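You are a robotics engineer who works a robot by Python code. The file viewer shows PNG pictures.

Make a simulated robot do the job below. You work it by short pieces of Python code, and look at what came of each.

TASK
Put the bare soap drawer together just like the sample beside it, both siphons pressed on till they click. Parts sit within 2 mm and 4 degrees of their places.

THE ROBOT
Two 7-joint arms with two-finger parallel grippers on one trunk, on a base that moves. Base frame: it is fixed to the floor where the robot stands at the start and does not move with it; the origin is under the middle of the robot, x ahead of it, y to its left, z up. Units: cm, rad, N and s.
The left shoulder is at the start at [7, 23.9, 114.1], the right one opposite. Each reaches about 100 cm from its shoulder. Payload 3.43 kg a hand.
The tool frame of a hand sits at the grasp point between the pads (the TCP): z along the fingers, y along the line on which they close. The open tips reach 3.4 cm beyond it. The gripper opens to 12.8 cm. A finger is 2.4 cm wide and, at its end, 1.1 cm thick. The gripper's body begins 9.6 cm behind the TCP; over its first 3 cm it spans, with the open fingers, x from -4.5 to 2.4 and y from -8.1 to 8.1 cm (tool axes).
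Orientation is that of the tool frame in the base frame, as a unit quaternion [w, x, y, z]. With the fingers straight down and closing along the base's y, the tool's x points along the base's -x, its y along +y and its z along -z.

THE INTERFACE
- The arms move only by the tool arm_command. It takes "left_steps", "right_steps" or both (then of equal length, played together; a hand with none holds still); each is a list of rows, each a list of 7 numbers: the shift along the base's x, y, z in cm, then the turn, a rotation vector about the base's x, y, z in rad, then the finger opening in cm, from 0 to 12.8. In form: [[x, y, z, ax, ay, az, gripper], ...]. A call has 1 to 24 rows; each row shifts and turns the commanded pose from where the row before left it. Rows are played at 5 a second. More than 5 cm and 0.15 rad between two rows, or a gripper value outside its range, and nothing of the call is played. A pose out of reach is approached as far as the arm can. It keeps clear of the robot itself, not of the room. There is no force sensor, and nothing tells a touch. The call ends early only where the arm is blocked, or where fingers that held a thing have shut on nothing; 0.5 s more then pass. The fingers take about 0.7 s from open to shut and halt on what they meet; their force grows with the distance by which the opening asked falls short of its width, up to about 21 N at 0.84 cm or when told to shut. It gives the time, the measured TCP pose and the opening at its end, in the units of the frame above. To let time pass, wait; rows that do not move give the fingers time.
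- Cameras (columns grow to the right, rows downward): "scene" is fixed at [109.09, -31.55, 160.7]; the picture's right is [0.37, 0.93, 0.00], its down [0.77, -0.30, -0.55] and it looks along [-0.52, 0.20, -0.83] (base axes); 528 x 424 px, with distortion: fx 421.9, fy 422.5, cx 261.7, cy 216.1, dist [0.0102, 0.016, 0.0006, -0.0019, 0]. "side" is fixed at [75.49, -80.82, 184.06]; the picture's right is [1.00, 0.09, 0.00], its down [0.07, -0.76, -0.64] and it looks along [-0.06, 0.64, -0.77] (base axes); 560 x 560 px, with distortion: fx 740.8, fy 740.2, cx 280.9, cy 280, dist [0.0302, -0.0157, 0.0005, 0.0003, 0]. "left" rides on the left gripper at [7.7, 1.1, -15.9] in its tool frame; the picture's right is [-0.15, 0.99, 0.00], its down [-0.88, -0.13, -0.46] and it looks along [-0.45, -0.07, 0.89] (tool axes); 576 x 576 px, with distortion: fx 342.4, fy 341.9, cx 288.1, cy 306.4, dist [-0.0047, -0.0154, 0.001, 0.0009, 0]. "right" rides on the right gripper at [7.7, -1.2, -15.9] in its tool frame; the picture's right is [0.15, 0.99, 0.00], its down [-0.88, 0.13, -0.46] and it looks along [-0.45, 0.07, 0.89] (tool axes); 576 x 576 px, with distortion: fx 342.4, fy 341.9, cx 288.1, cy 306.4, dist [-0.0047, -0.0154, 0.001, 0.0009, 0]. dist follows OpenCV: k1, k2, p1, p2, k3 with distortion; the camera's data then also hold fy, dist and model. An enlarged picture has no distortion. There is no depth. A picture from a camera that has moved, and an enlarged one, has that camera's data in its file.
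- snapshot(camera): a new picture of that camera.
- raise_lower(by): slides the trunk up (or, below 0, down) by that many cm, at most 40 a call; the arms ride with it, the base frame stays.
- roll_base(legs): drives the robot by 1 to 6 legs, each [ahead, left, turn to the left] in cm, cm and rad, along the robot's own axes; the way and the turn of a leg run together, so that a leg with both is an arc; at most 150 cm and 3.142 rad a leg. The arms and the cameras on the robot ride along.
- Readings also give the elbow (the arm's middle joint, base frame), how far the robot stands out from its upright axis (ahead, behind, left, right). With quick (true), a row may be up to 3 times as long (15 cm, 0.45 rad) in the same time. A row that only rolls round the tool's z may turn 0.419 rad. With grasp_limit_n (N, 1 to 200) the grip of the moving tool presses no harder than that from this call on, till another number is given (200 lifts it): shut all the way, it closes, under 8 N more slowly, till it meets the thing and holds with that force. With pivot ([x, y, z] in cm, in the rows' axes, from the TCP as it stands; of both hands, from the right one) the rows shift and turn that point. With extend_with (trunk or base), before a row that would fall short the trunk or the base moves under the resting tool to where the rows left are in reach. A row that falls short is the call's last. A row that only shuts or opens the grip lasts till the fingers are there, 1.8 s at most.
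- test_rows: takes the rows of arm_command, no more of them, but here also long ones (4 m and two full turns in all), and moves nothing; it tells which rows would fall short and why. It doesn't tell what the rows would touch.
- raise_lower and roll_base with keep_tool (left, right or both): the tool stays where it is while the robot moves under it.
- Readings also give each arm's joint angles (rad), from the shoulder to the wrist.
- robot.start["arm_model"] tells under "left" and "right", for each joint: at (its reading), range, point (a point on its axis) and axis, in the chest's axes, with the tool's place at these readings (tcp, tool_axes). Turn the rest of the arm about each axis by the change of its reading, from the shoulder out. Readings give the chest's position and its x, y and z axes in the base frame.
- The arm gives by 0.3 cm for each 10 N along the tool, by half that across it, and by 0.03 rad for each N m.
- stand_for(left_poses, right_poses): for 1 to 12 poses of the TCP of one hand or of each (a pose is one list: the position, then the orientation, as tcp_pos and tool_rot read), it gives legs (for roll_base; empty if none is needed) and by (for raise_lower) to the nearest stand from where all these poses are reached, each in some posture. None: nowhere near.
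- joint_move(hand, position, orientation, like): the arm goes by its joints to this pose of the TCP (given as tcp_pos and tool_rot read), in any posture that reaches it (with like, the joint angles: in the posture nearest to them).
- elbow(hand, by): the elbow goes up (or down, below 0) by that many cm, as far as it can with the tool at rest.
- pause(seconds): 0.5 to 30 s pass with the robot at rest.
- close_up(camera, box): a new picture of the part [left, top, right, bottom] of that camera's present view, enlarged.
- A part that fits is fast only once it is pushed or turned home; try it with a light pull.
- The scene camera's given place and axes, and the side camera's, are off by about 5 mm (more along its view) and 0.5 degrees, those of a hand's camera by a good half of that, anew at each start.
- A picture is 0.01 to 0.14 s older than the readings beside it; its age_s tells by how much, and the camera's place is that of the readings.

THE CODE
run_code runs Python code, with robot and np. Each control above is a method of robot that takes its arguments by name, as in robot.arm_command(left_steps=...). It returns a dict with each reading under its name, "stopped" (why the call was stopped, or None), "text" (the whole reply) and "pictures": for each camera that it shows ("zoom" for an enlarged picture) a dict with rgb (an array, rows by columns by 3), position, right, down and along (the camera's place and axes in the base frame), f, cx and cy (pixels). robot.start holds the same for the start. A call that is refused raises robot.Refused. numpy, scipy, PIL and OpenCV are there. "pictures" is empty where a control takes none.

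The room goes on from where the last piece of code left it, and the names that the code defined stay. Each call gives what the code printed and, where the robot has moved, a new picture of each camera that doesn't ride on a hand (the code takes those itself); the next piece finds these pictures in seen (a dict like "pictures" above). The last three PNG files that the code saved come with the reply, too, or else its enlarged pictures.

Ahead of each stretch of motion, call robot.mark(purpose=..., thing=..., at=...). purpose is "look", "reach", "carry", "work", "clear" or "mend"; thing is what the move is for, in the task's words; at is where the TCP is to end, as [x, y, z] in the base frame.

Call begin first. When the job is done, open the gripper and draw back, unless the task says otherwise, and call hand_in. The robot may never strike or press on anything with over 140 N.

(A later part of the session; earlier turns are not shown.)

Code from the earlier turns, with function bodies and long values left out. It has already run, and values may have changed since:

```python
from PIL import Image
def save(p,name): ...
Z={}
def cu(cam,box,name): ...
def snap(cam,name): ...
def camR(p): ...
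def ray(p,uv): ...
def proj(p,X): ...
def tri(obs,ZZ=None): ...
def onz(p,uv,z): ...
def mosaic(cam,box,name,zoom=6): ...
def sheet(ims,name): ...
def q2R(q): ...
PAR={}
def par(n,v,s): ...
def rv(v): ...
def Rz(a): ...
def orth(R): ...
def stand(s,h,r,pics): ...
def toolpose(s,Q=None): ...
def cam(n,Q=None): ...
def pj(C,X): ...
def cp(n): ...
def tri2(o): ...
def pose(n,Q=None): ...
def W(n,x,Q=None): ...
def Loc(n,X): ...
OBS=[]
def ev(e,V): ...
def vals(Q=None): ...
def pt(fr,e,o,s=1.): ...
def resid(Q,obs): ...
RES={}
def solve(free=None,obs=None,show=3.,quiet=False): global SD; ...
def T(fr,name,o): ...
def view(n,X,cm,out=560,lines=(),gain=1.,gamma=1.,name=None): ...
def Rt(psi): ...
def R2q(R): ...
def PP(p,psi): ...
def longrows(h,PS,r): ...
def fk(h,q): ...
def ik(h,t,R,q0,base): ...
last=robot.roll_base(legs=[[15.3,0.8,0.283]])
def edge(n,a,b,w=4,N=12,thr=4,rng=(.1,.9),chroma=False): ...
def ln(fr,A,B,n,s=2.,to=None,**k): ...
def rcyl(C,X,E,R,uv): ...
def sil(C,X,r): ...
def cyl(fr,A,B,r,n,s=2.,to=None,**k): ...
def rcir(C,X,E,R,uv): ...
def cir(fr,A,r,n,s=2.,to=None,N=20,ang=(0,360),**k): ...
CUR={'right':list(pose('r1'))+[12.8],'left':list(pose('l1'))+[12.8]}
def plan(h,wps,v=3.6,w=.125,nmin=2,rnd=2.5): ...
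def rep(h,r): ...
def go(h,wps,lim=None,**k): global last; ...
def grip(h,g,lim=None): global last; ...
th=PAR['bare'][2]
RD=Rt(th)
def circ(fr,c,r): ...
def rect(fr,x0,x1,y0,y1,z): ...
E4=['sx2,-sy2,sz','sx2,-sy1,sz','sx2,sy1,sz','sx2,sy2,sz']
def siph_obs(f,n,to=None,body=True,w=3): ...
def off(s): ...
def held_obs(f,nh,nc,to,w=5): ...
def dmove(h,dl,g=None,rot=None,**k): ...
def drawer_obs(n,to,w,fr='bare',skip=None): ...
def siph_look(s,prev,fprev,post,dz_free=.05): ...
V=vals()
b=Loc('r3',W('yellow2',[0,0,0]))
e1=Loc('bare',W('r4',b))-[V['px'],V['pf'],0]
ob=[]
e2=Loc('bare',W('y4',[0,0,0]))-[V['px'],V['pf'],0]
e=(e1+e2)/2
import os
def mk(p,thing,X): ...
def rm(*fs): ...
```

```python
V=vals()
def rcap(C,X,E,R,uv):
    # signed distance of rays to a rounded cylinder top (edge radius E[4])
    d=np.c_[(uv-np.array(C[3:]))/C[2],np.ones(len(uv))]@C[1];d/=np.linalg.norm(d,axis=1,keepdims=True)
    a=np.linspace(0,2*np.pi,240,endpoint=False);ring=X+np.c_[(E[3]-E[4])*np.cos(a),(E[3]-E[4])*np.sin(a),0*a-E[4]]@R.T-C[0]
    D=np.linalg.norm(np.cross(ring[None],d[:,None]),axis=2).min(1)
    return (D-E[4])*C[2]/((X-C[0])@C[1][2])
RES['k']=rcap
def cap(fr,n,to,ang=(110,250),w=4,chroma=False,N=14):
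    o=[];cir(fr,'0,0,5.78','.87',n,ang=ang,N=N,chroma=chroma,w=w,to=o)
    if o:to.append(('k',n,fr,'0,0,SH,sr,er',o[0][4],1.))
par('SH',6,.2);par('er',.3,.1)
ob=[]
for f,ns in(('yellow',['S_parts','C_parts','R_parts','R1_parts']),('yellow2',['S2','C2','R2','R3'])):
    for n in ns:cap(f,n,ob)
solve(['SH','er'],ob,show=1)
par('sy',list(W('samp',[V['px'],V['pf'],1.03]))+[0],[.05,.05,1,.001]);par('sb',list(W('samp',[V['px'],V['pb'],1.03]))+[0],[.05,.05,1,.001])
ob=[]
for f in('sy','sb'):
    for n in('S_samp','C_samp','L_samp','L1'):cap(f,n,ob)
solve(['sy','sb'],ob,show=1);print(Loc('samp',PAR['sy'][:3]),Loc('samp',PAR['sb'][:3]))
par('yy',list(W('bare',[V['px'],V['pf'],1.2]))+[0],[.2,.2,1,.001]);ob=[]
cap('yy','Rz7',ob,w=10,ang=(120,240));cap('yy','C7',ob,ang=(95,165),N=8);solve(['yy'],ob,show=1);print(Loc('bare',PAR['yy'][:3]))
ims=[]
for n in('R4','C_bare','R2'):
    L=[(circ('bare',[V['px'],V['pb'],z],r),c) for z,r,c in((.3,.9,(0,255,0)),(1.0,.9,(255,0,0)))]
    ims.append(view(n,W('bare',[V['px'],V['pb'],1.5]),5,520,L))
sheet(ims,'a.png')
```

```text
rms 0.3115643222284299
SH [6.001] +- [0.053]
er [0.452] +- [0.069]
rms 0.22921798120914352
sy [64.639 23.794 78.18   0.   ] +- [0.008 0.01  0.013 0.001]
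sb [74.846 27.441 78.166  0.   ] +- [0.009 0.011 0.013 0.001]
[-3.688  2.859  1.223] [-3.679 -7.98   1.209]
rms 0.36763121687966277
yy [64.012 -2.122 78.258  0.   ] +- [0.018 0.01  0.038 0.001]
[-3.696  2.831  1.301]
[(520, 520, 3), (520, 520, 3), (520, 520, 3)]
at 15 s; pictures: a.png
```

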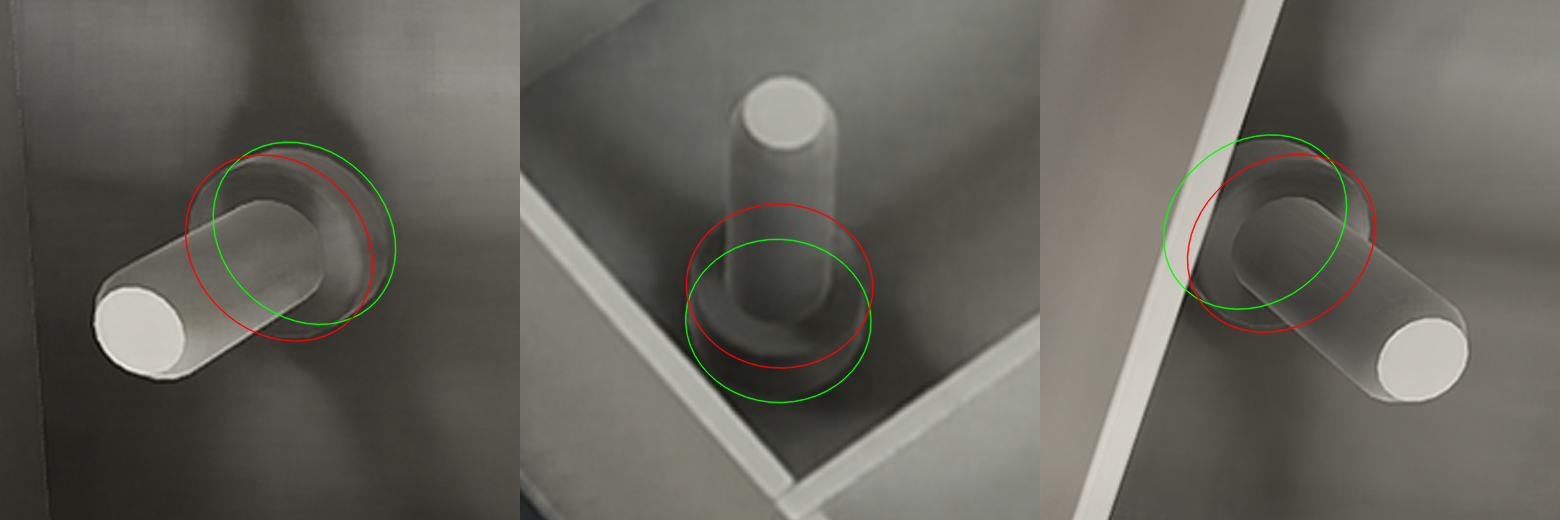

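```python
mk('work','yellow siphon',CUR['right'][0]+[0,0,1.1])
dmove('right',[0,0,1.1],v=.5)
siph_look('8','r3','yellow2','pf',.3)
def seat(s,post):
    par('yy',list(W('bare',[V['px'],V[post],1.3]))+[0],[.2,.2,1,.001])
    for w in(1.5,.8):
        ob=[];cap('yy','Rz'+s,ob,w=10*w,ang=(120,240));cap('yy','C'+s,ob,ang=(95,165),N=8,w=4*w);solve(['yy'],ob,show=1,quiet=True)
    print('seat',Loc('bare',PAR['yy'][:3]))
seat('8','pf')
sheet([view(n,W('y6',[0,0,2]),12,560) for n in('C6','C7','C8')],'b.png');rm('R8','Rz8','C8','a')
def diff(a,b,name,g=3):
    A=Z[a]['rgb'].astype(float);B=Z[b]['rgb'].astype(float);Image.fromarray(np.clip(128+g*(B*A.mean()/B.mean()-A),0,255).astype(np.uint8)).save(name)
diff('C6','C8','c.png')
```

```text
5 rows stopped None | t 16.3 | tcp [63.85, -2.02, 85.04] err [-0.125  0.062 -0.121] rot err [0.003 0.005 0.002] | open 1.67 | q [1.299, 0.761, -1.401, 2.264, -1.733, 1.677, -1.674] | chest [15.27, 2.92, 113.99]
r8 tcp by cam [63.764 -2.161 85.202] reading [63.85 -2.02 85.04] drot [-0.003  0.001 -0.003]
rms 0.5385792496226895
rms 0.33020156912449955
rms 0.33033973209692613
st_r8 [ 0.166 -0.041 -0.116  0.001 -0.003 -0.001] +- [0.007 0.015 0.011 0.002 0.001 0.001]
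rms 1.6200253473285526
  big ('o', 'C8', 'y8', '0,0,0,fr') [-3.953 -3.535]
  big ('o', 'C8', 'y8', '0,0,fz,fr') [-3.221 -2.618]
rms 0.9995068560855853
bottom [ 0.09  -0.043  1.306] top [-0.051 -0.036  7.304]
r8 true [63.973 -2.131 85.005] minus cmd [-0.001 -0.049 -0.156] rot [ 0.003  0.002 -0.   ]
in tool [[-0.168 -0.041  6.742]
 [-0.018 -0.015  0.744]]
[(800, 800, 3), (800, 800, 3)]
rms 0.32221452083697194
rms 0.31578504660111406
seat [-3.755  2.822  1.432]
[(560, 560, 3), (560, 560, 3), (560, 560, 3)]
at 16 s; pictures: scene, side, b.png, c.png
```

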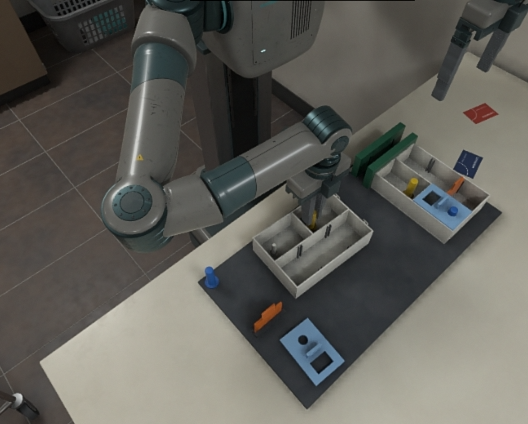

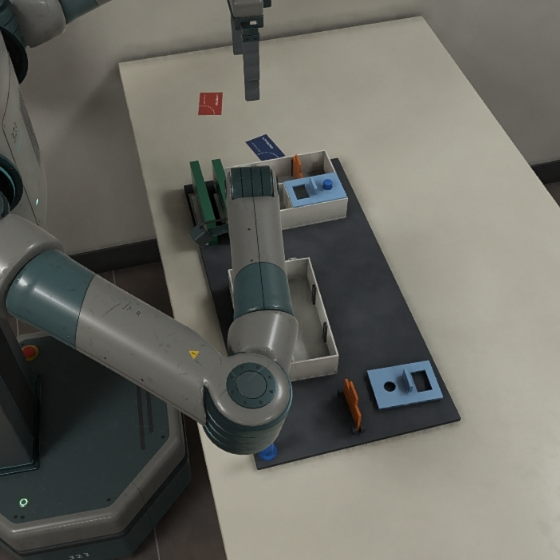

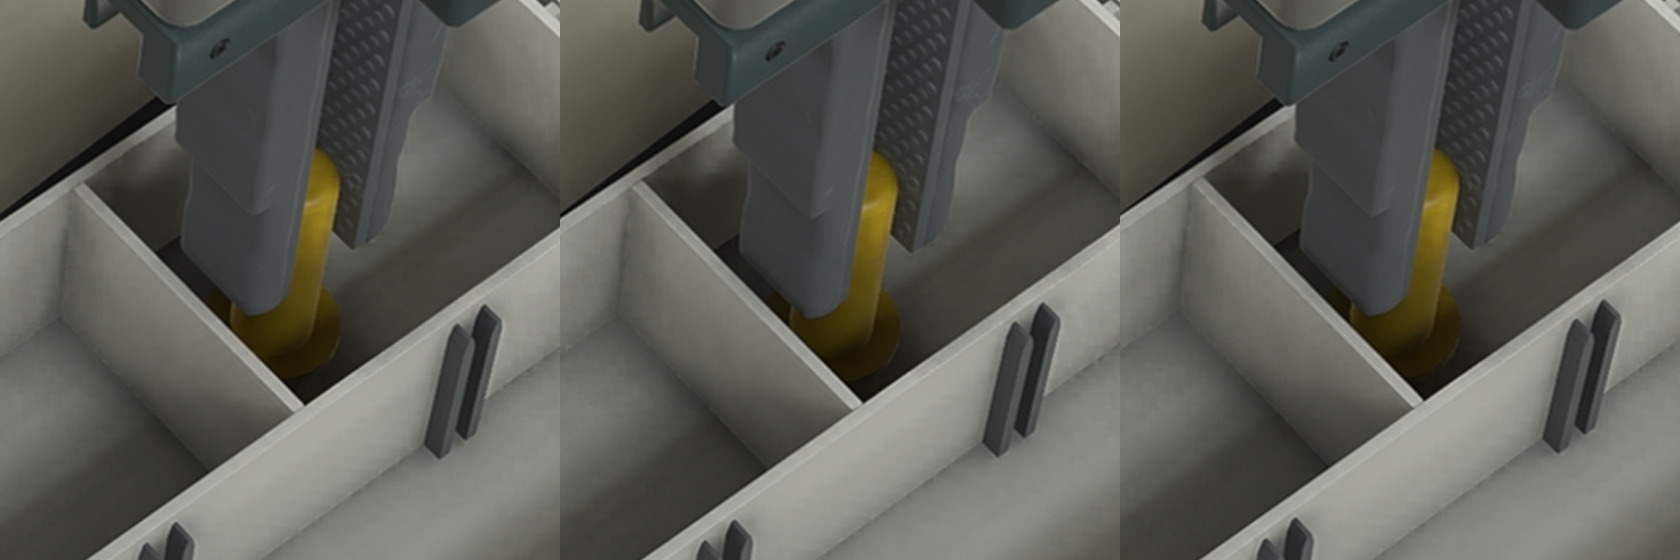

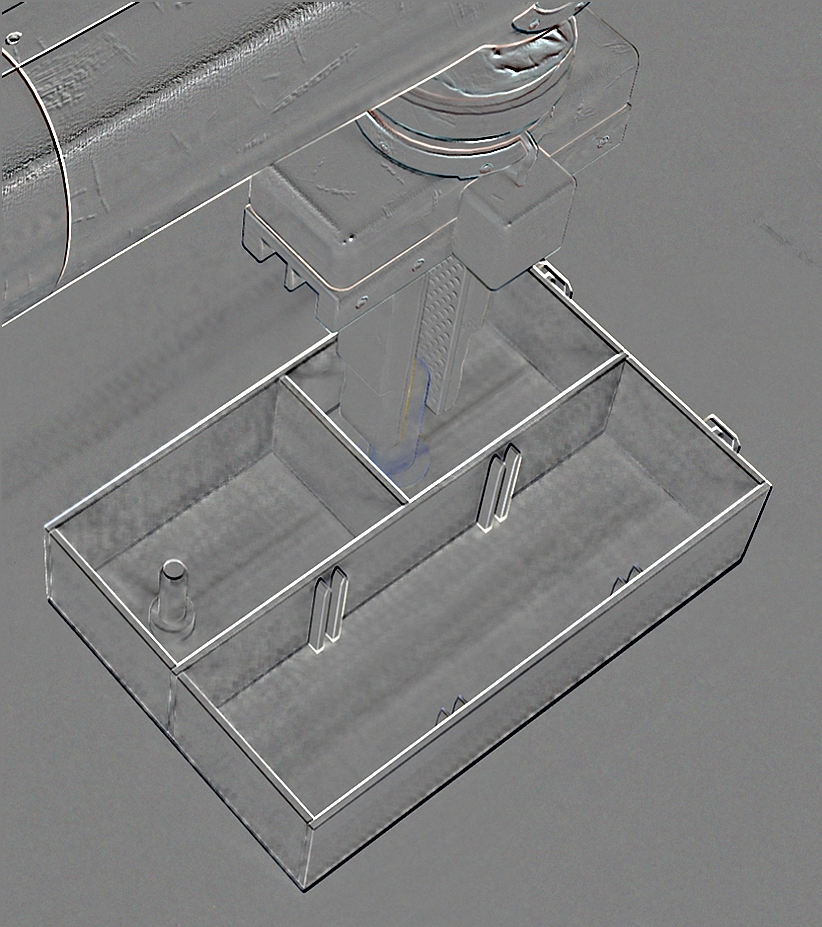

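```python
mk('clear','yellow siphon',CUR['right'][0]+[0,0,-.25])
last=robot.arm_command(right_steps=[[0,0,-.15,0,0,0,0],[0,0,-.1,0,0,0,0],[0,0,0,0,0,0,2.6]]);CUR['right'][0]=CUR['right'][0]+[0,0,-.25];CUR['right'][2]=2.6;rep('right',last)
d=np.array([-.1,0.02,.14]);gb=W('blue',[0,0,6.87]);c=CUR['right'][0]
mk('reach','blue siphon',gb)
go('right',[(np.r_[c[:2],91.3],RD,2.6),(np.r_[(gb-d)[:2],90.3],RD,3.6),(gb-d+[0,0,3.4],RD,3.6)],rnd=2.3)
mosaic('right',[190,120,576,380],'R9',zoom=3.5);stand('r9','right',last,['R9']);mosaic('scene',[190,180,382,320],'C9');mosaic('side',[215,245,355,395],'S9')
```

```text
stopped None | t 17.1 | tcp [63.87, -2.13, 85.01] err [-0.105 -0.048  0.099] rot err [ 0.    -0.002 -0.   ] | open 2.56 | q [1.299, 0.759, -1.405, 2.267, -1.744, 1.679, -1.669] | chest [15.23, 2.93, 114.02]
12 rows stopped None | t 20.6 | tcp [68.23, -27.68, 87.03] err [-0.073 -0.122 -0.057] rot err [0.002 0.002 0.002] | open 3.46 | q [1.243, 1.401, -1.304, 2.21, -1.648, 1.555, -2.351] | chest [15.33, 2.69, 114.08]
r9 tcp by cam [ 68.115 -27.659  87.076] reading [ 68.23 -27.68  87.03] drot [-0.001  0.002 -0.003]
at 21 s; pictures: scene, side, R9.png, C9.png, S9.png
```

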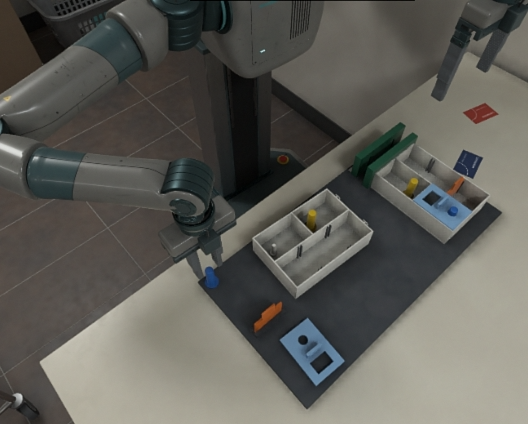

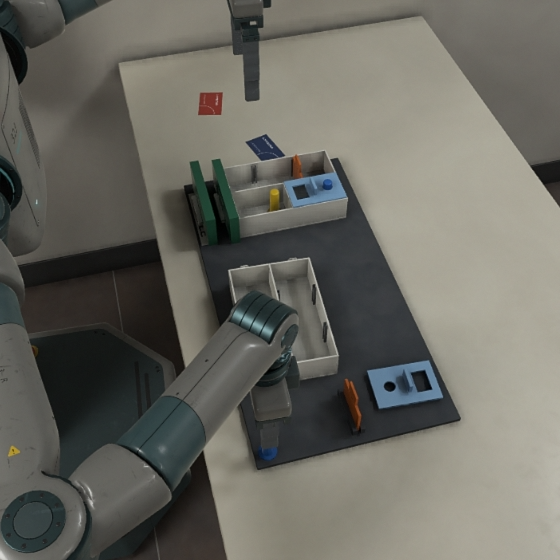

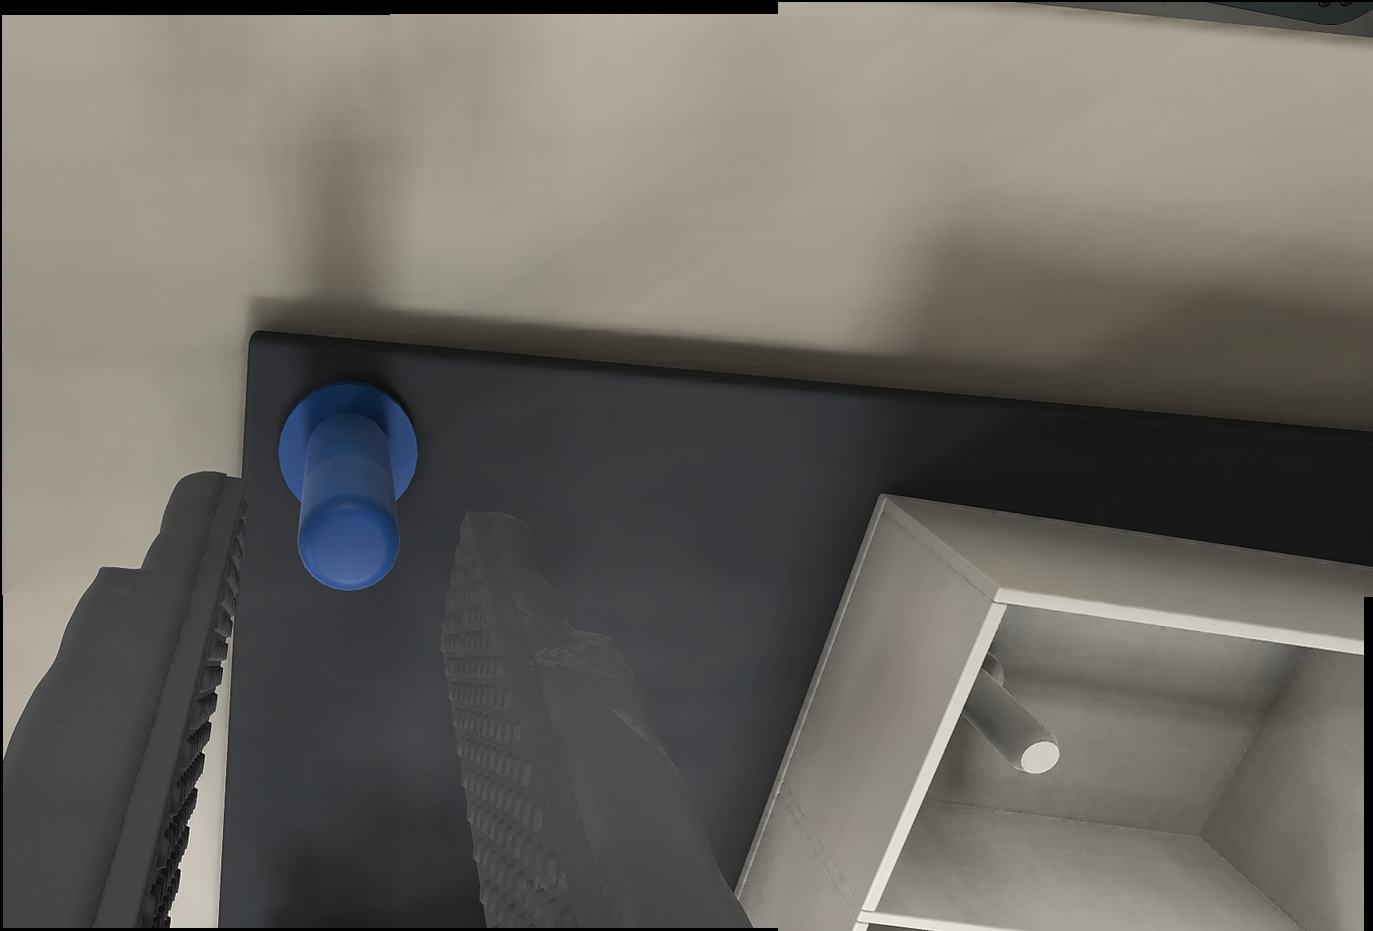

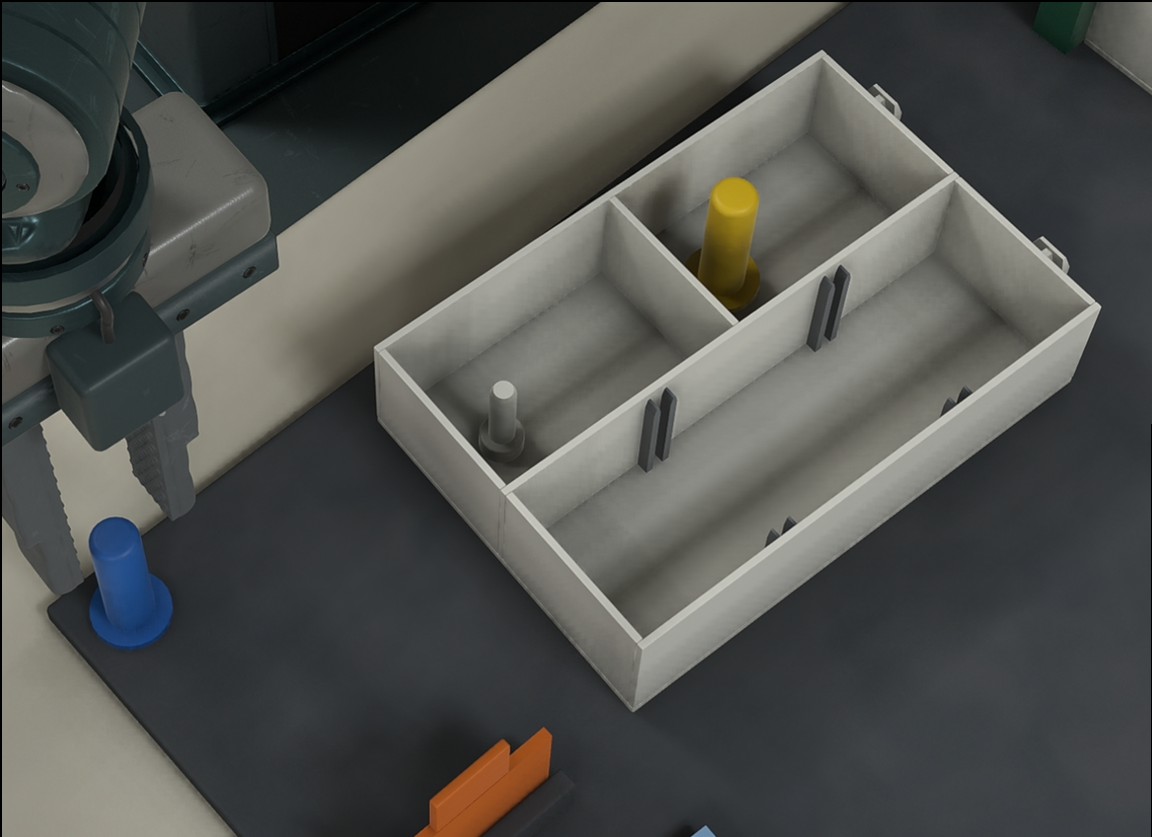

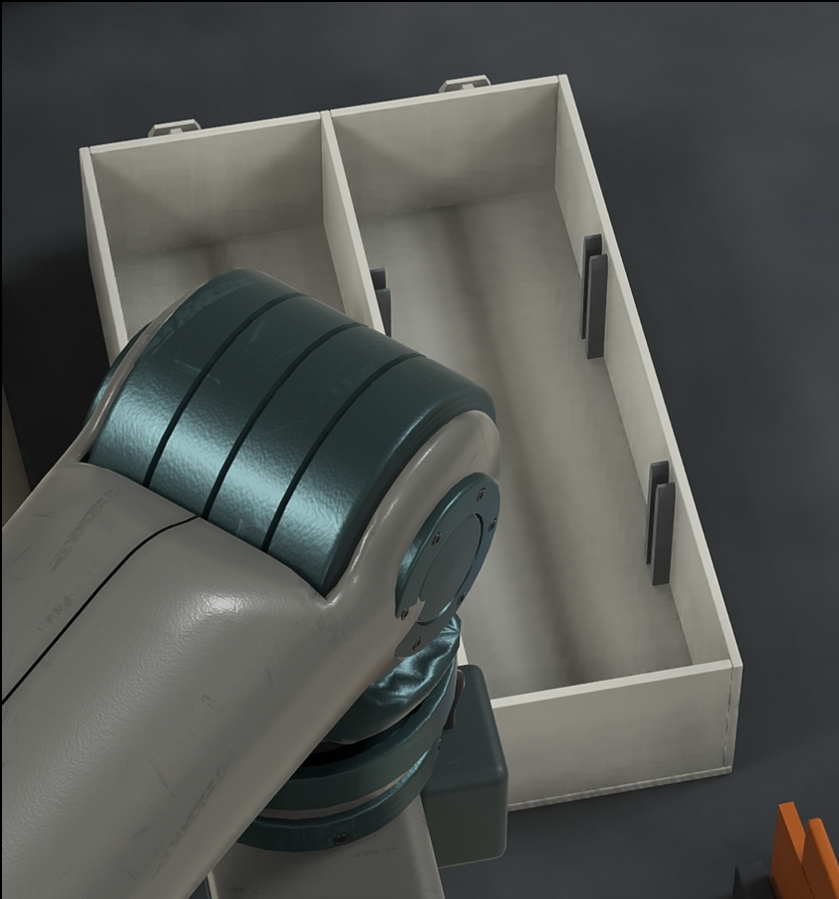

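```python
OBS[:]=[(o[0],o[1],'bare0' if o[2]=='bare' else o[2])+o[3:] for o in OBS];par('bare0',PAR['bare'],5)
DE=[('-dw,-dl,dh','-dw,-3,dh'),('-dw+.3,-dl+.3,dh','-.3,-dl+.3,dh'),('.3,-dl+.3,dh','dw-.3,-dl+.3,dh'),('dw-.3,-dl+.3,dh','dw-.3,-5,dh'),('dw-.3,-3,dh','dw-.3,3,dh'),('dw,-dl,0.03','dw,dl,0.03'),('-dw,-dl,0.03','dw,-dl,0.03'),('-3,dl,dh','3,dl,dh'),('.3,dl-.3,dh','dw-.3,dl-.3,dh')]
def track(n,bias=np.zeros(3),skip=(),ws=(5,2.5)):
    par('tmp',PAR['bare'],5)
    for w in ws:
        ob=[]
        for i,(a,b) in enumerate(DE):
            if i not in skip:ln('tmp',a,b,n,to=ob,w=w,s=1.)
        solve(['tmp'],ob,quiet=True,show=2 if w<3 else 99)
    return PAR['tmp']-bias
BIAS=track('C_bare')-PAR['bare0'];print(BIAS)
for n in('C5','C6','C7','C9'):x=track(n,BIAS);print(n,x-PAR['bare0'])
PAR['bare']=x;th=x[2]
par('yy',list(W('bare',[V['px'],V['pf'],1.25]))+[0],[.002,.002,1,.001]);ob=[];cap('yy','C9',ob);solve(['yy'],ob,quiet=True);print('yellow',Loc('bare',PAR['yy'][:3]))
ob=[];siph_obs('blue','R9',ob,w=8);cap('blue','R9',ob,w=8);cir('bare','px,pb,ph','pr','R9',w=6,N=12,to=ob)
for e,uv in {'-dw,-dl,dh':(997,589),'mw,-dl,dh':(860,916)}.items():ob.append(('p','R9','bare',e,np.array(uv,float),1.2))
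solve(['st_r9'],ob);d=off('r9');print(Loc('r9',W('blue',[[0,0,0],[0,0,6]])))
```

```text
rms 0.5780107377748767
rms 0.5778734904087484
[ 0.022  0.006 -0.   ]
rms 0.5563045242743995
rms 0.5560255421342949
C5 [-0.003  0.     0.   ]
rms 0.5628510380448102
rms 0.5620278121383012
C6 [-0.023  0.011 -0.   ]
rms 0.5605657700578712
rms 0.5595533200777121
C7 [-0.083  0.002 -0.   ]
rms 0.6306472093800387
rms 0.6302782504476022
C9 [-0.073  0.003 -0.001]
rms 0.14635337747797802
yellow [-3.669  2.857  1.214]
rms 0.8836613237574276
st_r9 [-0.02   0.067  0.065 -0.     0.     0.001] +- [0.015 0.01  0.027 0.001 0.002 0.001]
r9 true [ 68.153 -27.603  87.118] minus cmd [-0.151 -0.045  0.031] rot [0.001 0.003 0.001]
[[-0.096  0.026 10.161]
 [-0.079  0.039  4.161]]
at 21 s; pictures: none, as the robot has not moved
```

```python
mk('reach','blue siphon',gb)
go('right',[(gb-d,RD,3.5)],v=1.8)
grip('right',0)
if 1.3<last['right_opening']<2.1:
    tg=W('bare',[V['px'],V['pb'],V['ph']+.6+6.87]);d=np.array([-.04,-.02,.1])
    mk('carry','blue siphon',W('bare',[V['px'],V['pb'],1.2+6.87]))
    c=CUR['right'][0];zt=77+5.4+2.2+6.87
    go('right',[(np.r_[c[:2],zt],RD,0),(np.r_[(tg-d)[:2],zt],RD,0),(tg-d,RD,0)],rnd=2.2,v=3.2)
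    siph_look('10','r3','yellow2','pb',.1);rm('R10','C10')
```

```text
5 rows stopped None | t 22.1 | tcp [68.16, -27.27, 83.77] err [-0.194  0.223 -0.026] rot err [0.001 0.004 0.002] | open 3.46 | q [1.183, 1.388, -1.333, 2.197, -1.712, 1.492, -2.346] | chest [15.34, 2.69, 114.08]
stopped None | t 22.6 | tcp [68.31, -27.27, 83.93] err [-0.044  0.223  0.134] rot err [ 0.001 -0.004  0.002] | open 1.71 | q [1.183, 1.388, -1.333, 2.203, -1.719, 1.492, -2.34] | chest [15.33, 2.69, 114.08]
11 rows stopped None | t 25.3 | tcp [66.9, -12.48, 88.64] err [-0.112 -0.001 -0.019] rot err [0.008 0.003 0.002] | open 1.71 | q [1.349, 1.04, -1.339, 2.276, -1.63, 1.667, -1.932] | chest [15.3, 2.93, 113.81]
r10 tcp by cam [ 66.923 -12.358  88.731] reading [ 66.9  -12.48  88.64] drot [ 0.001 -0.001 -0.002]
rms 0.15309585208499668
rms 0.1281322955161134
rms 0.12836123958253168
st_r10 [ 0.045  0.059 -0.03  -0.     0.     0.   ] +- [0.015 0.015 0.032 0.002 0.001 0.001]
rms 1.3269747375598933
  big ('o', 'C10', 'y10', '0,0,fz,fr') [2.928 3.288 3.423 3.346]
rms 0.6974356174481017
bottom [0.001 0.192 5.134] top [-0.174  0.079 11.13 ]
r10 true [ 66.957 -12.36   88.655] minus cmd [-0.055  0.118 -0.004] rot [0.008 0.003 0.001]
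in tool [[ 0.019  0.     6.565]
 [ 0.197 -0.063  0.568]]
[(800, 800, 3), (800, 800, 3)]
at 25 s; pictures: scene, side, Rz10.png, a.png
```

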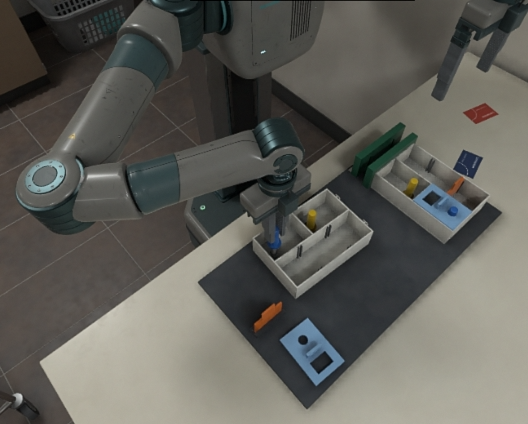

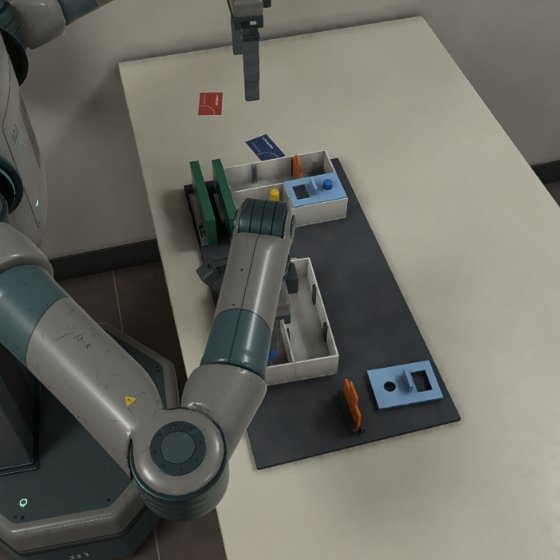

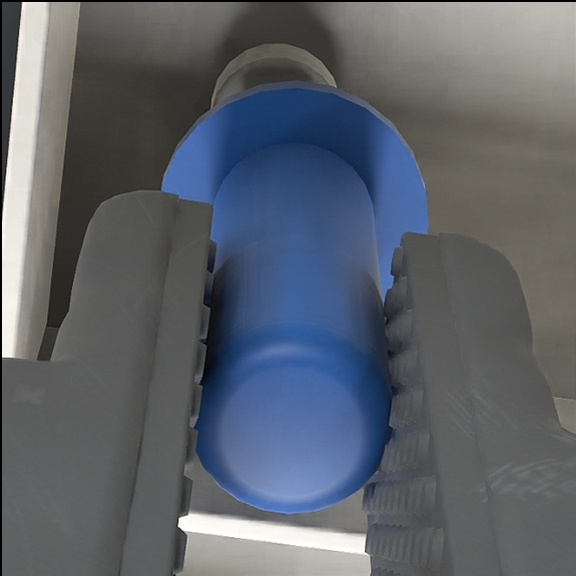

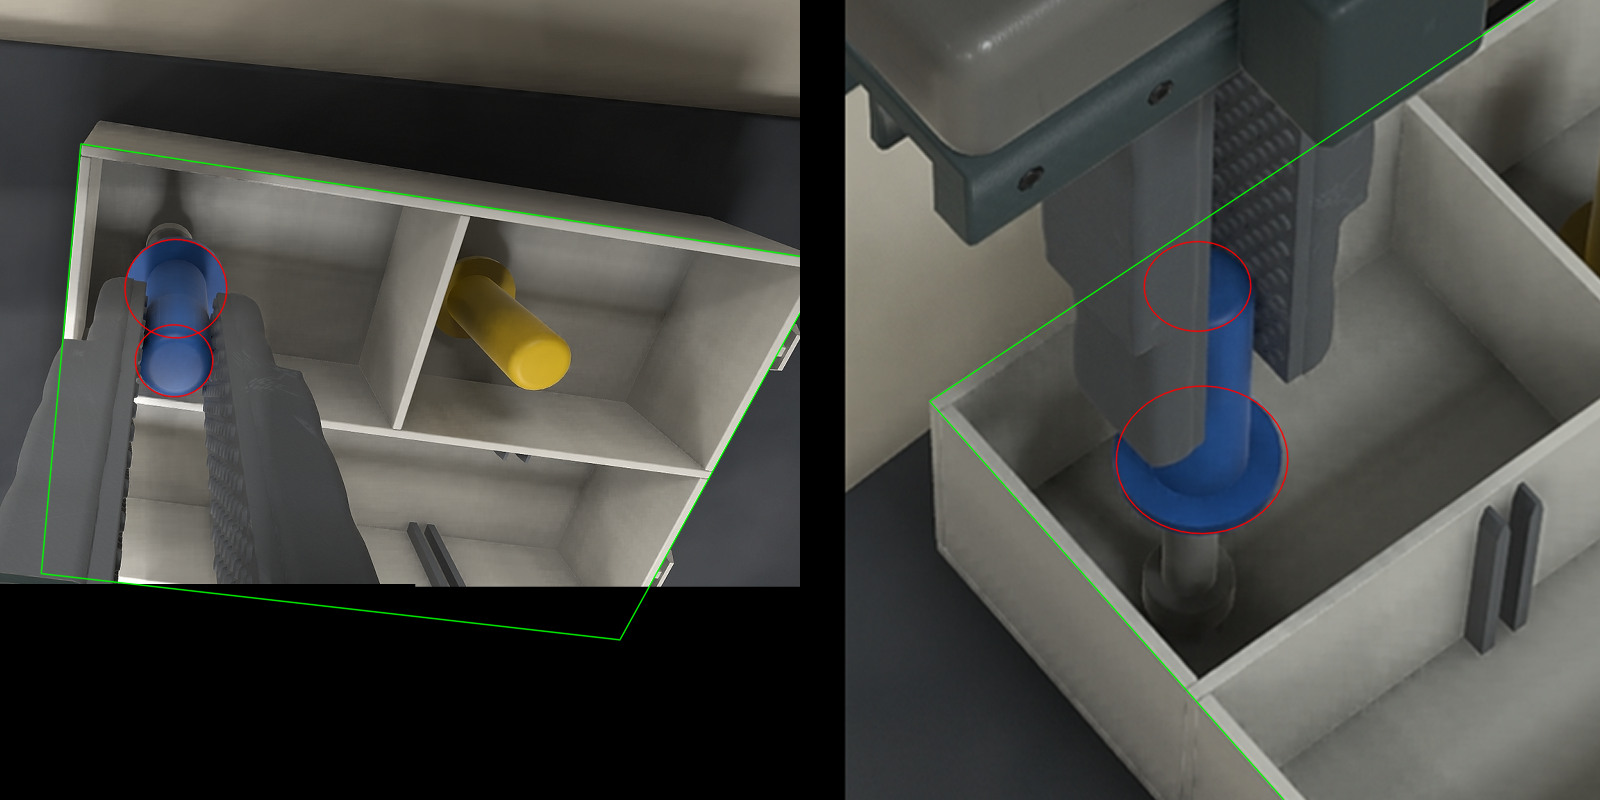

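```python
dmove('right',[.04,-.17,-.55],v=.8)
siph_look('11','r10','y10','pb',.1);rm('R11','C11')
e=Loc('bare',W('y11',[0,0,0]))-[V['px']+.05,V['pb'],0]
if np.linalg.norm(e[:2])<.1:
    dmove('right',[-e[0],-e[1],-(e[2]-1.5)],v=.8)
    siph_look('12','r10','y10','pb',.1);print(track('C12',BIAS)-PAR['bare'])
    sheet([Z['Rz11']['rgb'],Z['Rz12']['rgb'],view('C12',W('y12',[0,0,2]),14,576)],'b.png');rm('R12','Rz12','Rz11','C12','a')
```

```text
3 rows stopped None | t 26.1 | tcp [67.06, -12.58, 88.08] err [-0.038  0.051 -0.029] rot err [0.008 0.003 0.002] | open 1.71 | q [1.34, 1.042, -1.342, 2.272, -1.641, 1.66, -1.939] | chest [15.29, 2.92, 113.81]
r11 tcp by cam [ 66.887 -12.564  88.241] reading [ 67.06 -12.58  88.08] drot [-0.     0.    -0.002]
rms 1.2668365524218885
rms 0.8662345585428302
rms 0.7627790408109778
st_r11 [ 0.096  0.071 -0.183 -0.003  0.001 -0.003] +- [0.014 0.014 0.034 0.002 0.001 0.001]
rms 1.0116102981698485
rms 1.039646415771538
bottom [ 0.003 -0.001  4.651] top [-0.037 -0.017 10.651]
r11 true [ 67.069 -12.501  87.977] minus cmd [-0.029  0.13  -0.132] rot [ 0.005  0.004 -0.002]
in tool [[ 0.074 -0.009  6.37 ]
 [ 0.128  0.01   0.37 ]]
[(800, 800, 3), (800, 800, 3)]
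7 rows stopped None | t 27.8 | tcp [67.05, -12.56, 84.91] err [-0.092  0.057 -0.048] rot err [0.008 0.003 0.002] | open 1.71 | q [1.279, 1.044, -1.367, 2.264, -1.716, 1.616, -1.951] | chest [15.28, 2.94, 113.81]
r12 tcp by cam [ 66.873 -12.486  85.073] reading [ 67.05 -12.56  84.91] drot [ 0.001  0.001 -0.002]
rms 0.8371382917408567
rms 0.3065493840052404
rms 0.20464391350262662
st_r12 [ 0.095 -0.004  0.001 -0.    -0.     0.001] +- [0.011 0.01  0.033 0.002 0.001 0.001]
rms 1.4445763257098678
  big ('o', 'C12', 'y12', '0,0,fz,fr') [2.342 3.022 3.589 4.278]
rms 0.8426266380612516
bottom [-0.01   0.008  1.717] top [-0.119 -0.207  7.712]
r12 true [ 67.056 -12.528  84.992] minus cmd [-0.086  0.089  0.034] rot [0.008 0.003 0.001]
in tool [[ 0.078  0.006  6.319]
 [ 0.193 -0.158  0.322]]
[(800, 800, 3), (800, 800, 3)]
rms 0.6876750752256967
rms 0.6503904109953922
[0.015 0.01  0.002]
[(576, 576, 3), (576, 576, 3), (576, 576, 3)]
at 28 s; pictures: scene, side, b.png
```

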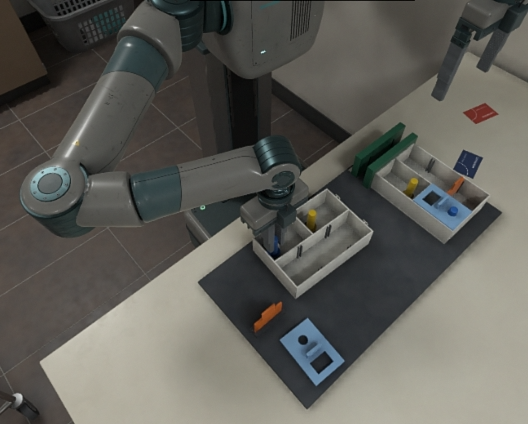

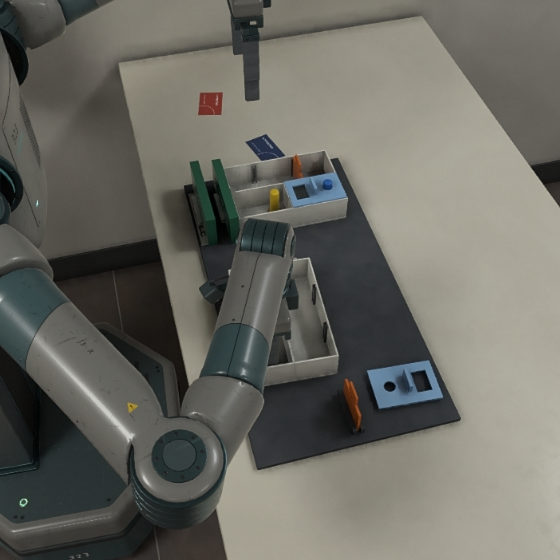

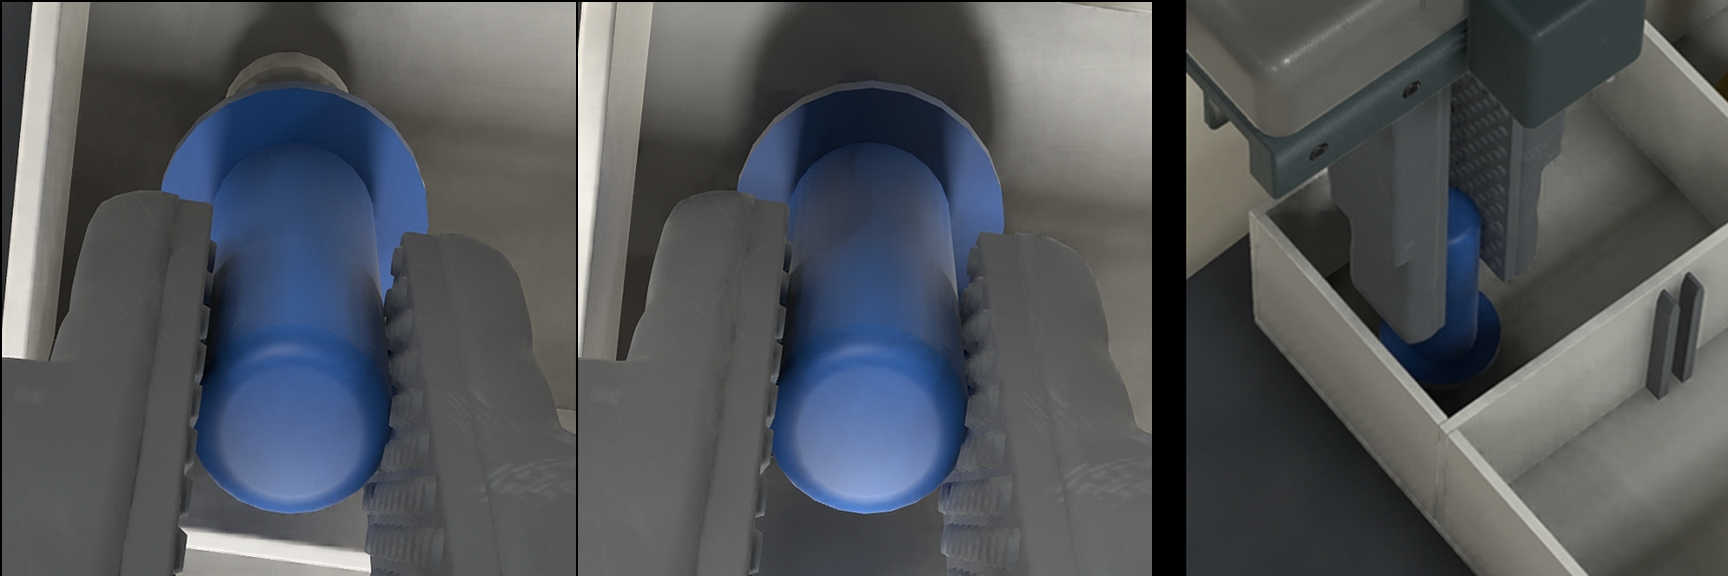

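```python
seat('12','pb')
mk('work','blue siphon',CUR['right'][0]+[0,0,-.1])
dmove('right',[0.03,0,-.95],v=.35)
siph_look('13','r10','y10','pb',.1);seat('13','pb');print(track('C13',BIAS,skip=[0])-PAR['bare'])
sheet([Z['Rz12']['rgb'],Z['Rz13']['rgb'],view('C13',W('y12',[0,0,2]),14,576)],'b.png');rm('R13','Rz13','C13','a')
```

```text
rms 1.0300991776536461
  big ('k', 'C12', 'yy', '0,0,SH,sr,er') [-2.018 -3.336 -0.778 -0.468]
rms 0.5712338287358523
seat [-3.678 -8.033  1.291]
6 rows stopped None | t 29.1 | tcp [67.13, -12.57, 84.87] err [-0.041  0.039  0.862] rot err [0.002 0.    0.002] | open 1.71 | q [1.276, 1.037, -1.37, 2.257, -1.721, 1.621, -1.951] | chest [15.14, 2.93, 113.92]
r13 tcp by cam [ 66.909 -12.504  85.028] reading [ 67.13 -12.57  84.87] drot [-0.001  0.001 -0.002]
rms 0.17856266048194913
rms 0.17419155436492392
rms 0.18879460395917905
st_r13 [ 0.057  0.088 -0.061 -0.001  0.     0.   ] +- [0.011 0.01  0.033 0.002 0.001 0.001]
rms 1.5494391707270114
  big ('o', 'C13', 'y13', '0,0,fz,fr') [4.708 4.843]
rms 0.9073775791750949
bottom [0.028 0.032 1.6  ] top [-0.002  0.046  7.6  ]
r13 true [ 67.077 -12.448  84.888] minus cmd [-0.094  0.16   0.88 ] rot [0.001 0.001 0.001]
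in tool [[0.081 0.007 6.332]
 [0.116 0.027 0.332]]
[(800, 800, 3), (800, 800, 3)]
rms 1.1813734889052796
  big ('k', 'C13', 'yy', '0,0,SH,sr,er') [-2.898 -4.153 -1.327 -0.701]
rms 0.9484344875143995
  big ('k', 'C13', 'yy', '0,0,SH,sr,er') [-3.418 -1.772 -1.295 -0.592]
seat [-3.612 -7.964  1.135]
rms 0.44335431986610374
rms 0.4430859783868174
[-0.014 -0.032  0.001]
[(576, 576, 3), (576, 576, 3), (576, 576, 3)]
at 29 s; pictures: scene, side, b.png
```

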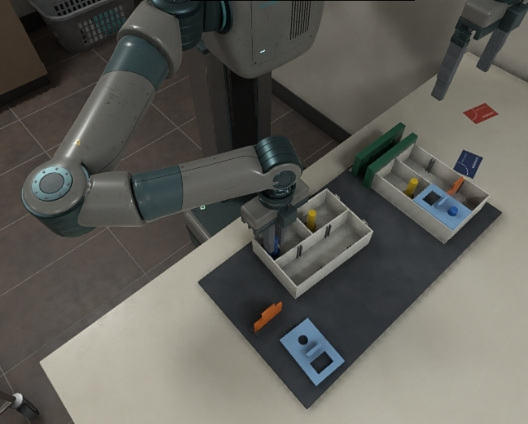

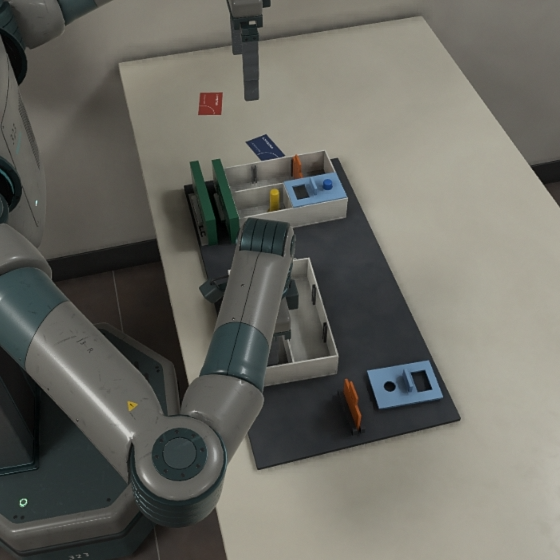

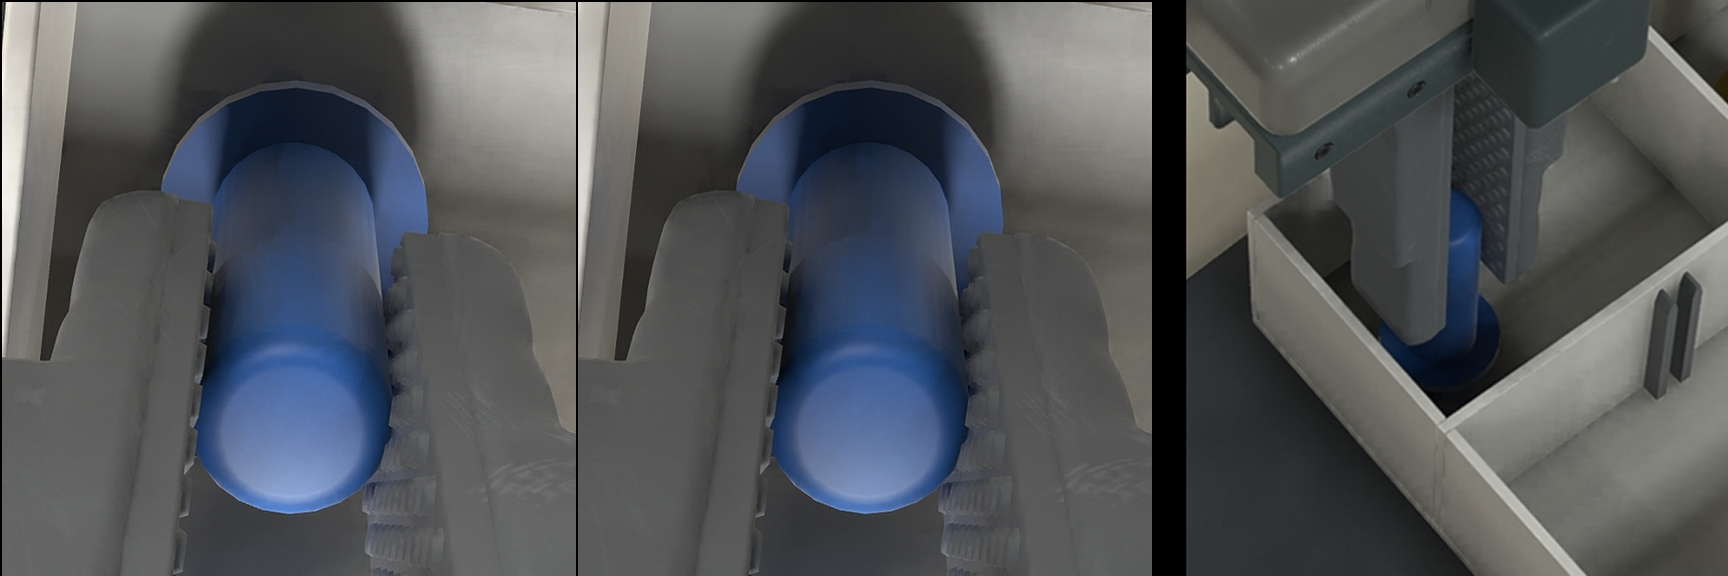

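```python
mk('work','blue siphon',CUR['right'][0]+[0,0,1.15])
dmove('right',[0,0,1.15],v=.5)
siph_look('14','r10','y10','pb',.1);rm('R14','Rz14','C14','a')
diff('C13','C14','c.png');diff('R13','R14','d.png')
```

```text
5 rows stopped None | t 30.5 | tcp [67.12, -12.49, 85.21] err [-0.051  0.119  0.052] rot err [-0.005  0.005  0.002] | open 1.71 | q [1.283, 1.035, -1.367, 2.262, -1.712, 1.632, -1.944] | chest [15.31, 2.91, 113.73]
r14 tcp by cam [ 66.995 -12.605  85.16 ] reading [ 67.12 -12.49  85.21] drot [-0.001 -0.001 -0.003]
rms 0.2898208552100277
rms 0.3960832427849986
rms 0.2931181618643055
st_r14 [-0.009  0.113 -0.134  0.    -0.003 -0.   ] +- [0.011 0.011 0.034 0.002 0.001 0.001]
rms 0.9233789910532955
rms 1.0493490415507698
bottom [0.001 0.011 1.736] top [-0.035  0.017  7.736]
r14 true [ 67.048 -12.434  85.051] minus cmd [-0.123  0.174 -0.107] rot [-0.005  0.002 -0.   ]
in tool [[ 0.072 -0.002  6.359]
 [ 0.125 -0.022  0.359]]
[(800, 800, 3), (800, 800, 3)]
at 31 s; pictures: scene, side, c.png, d.png
```

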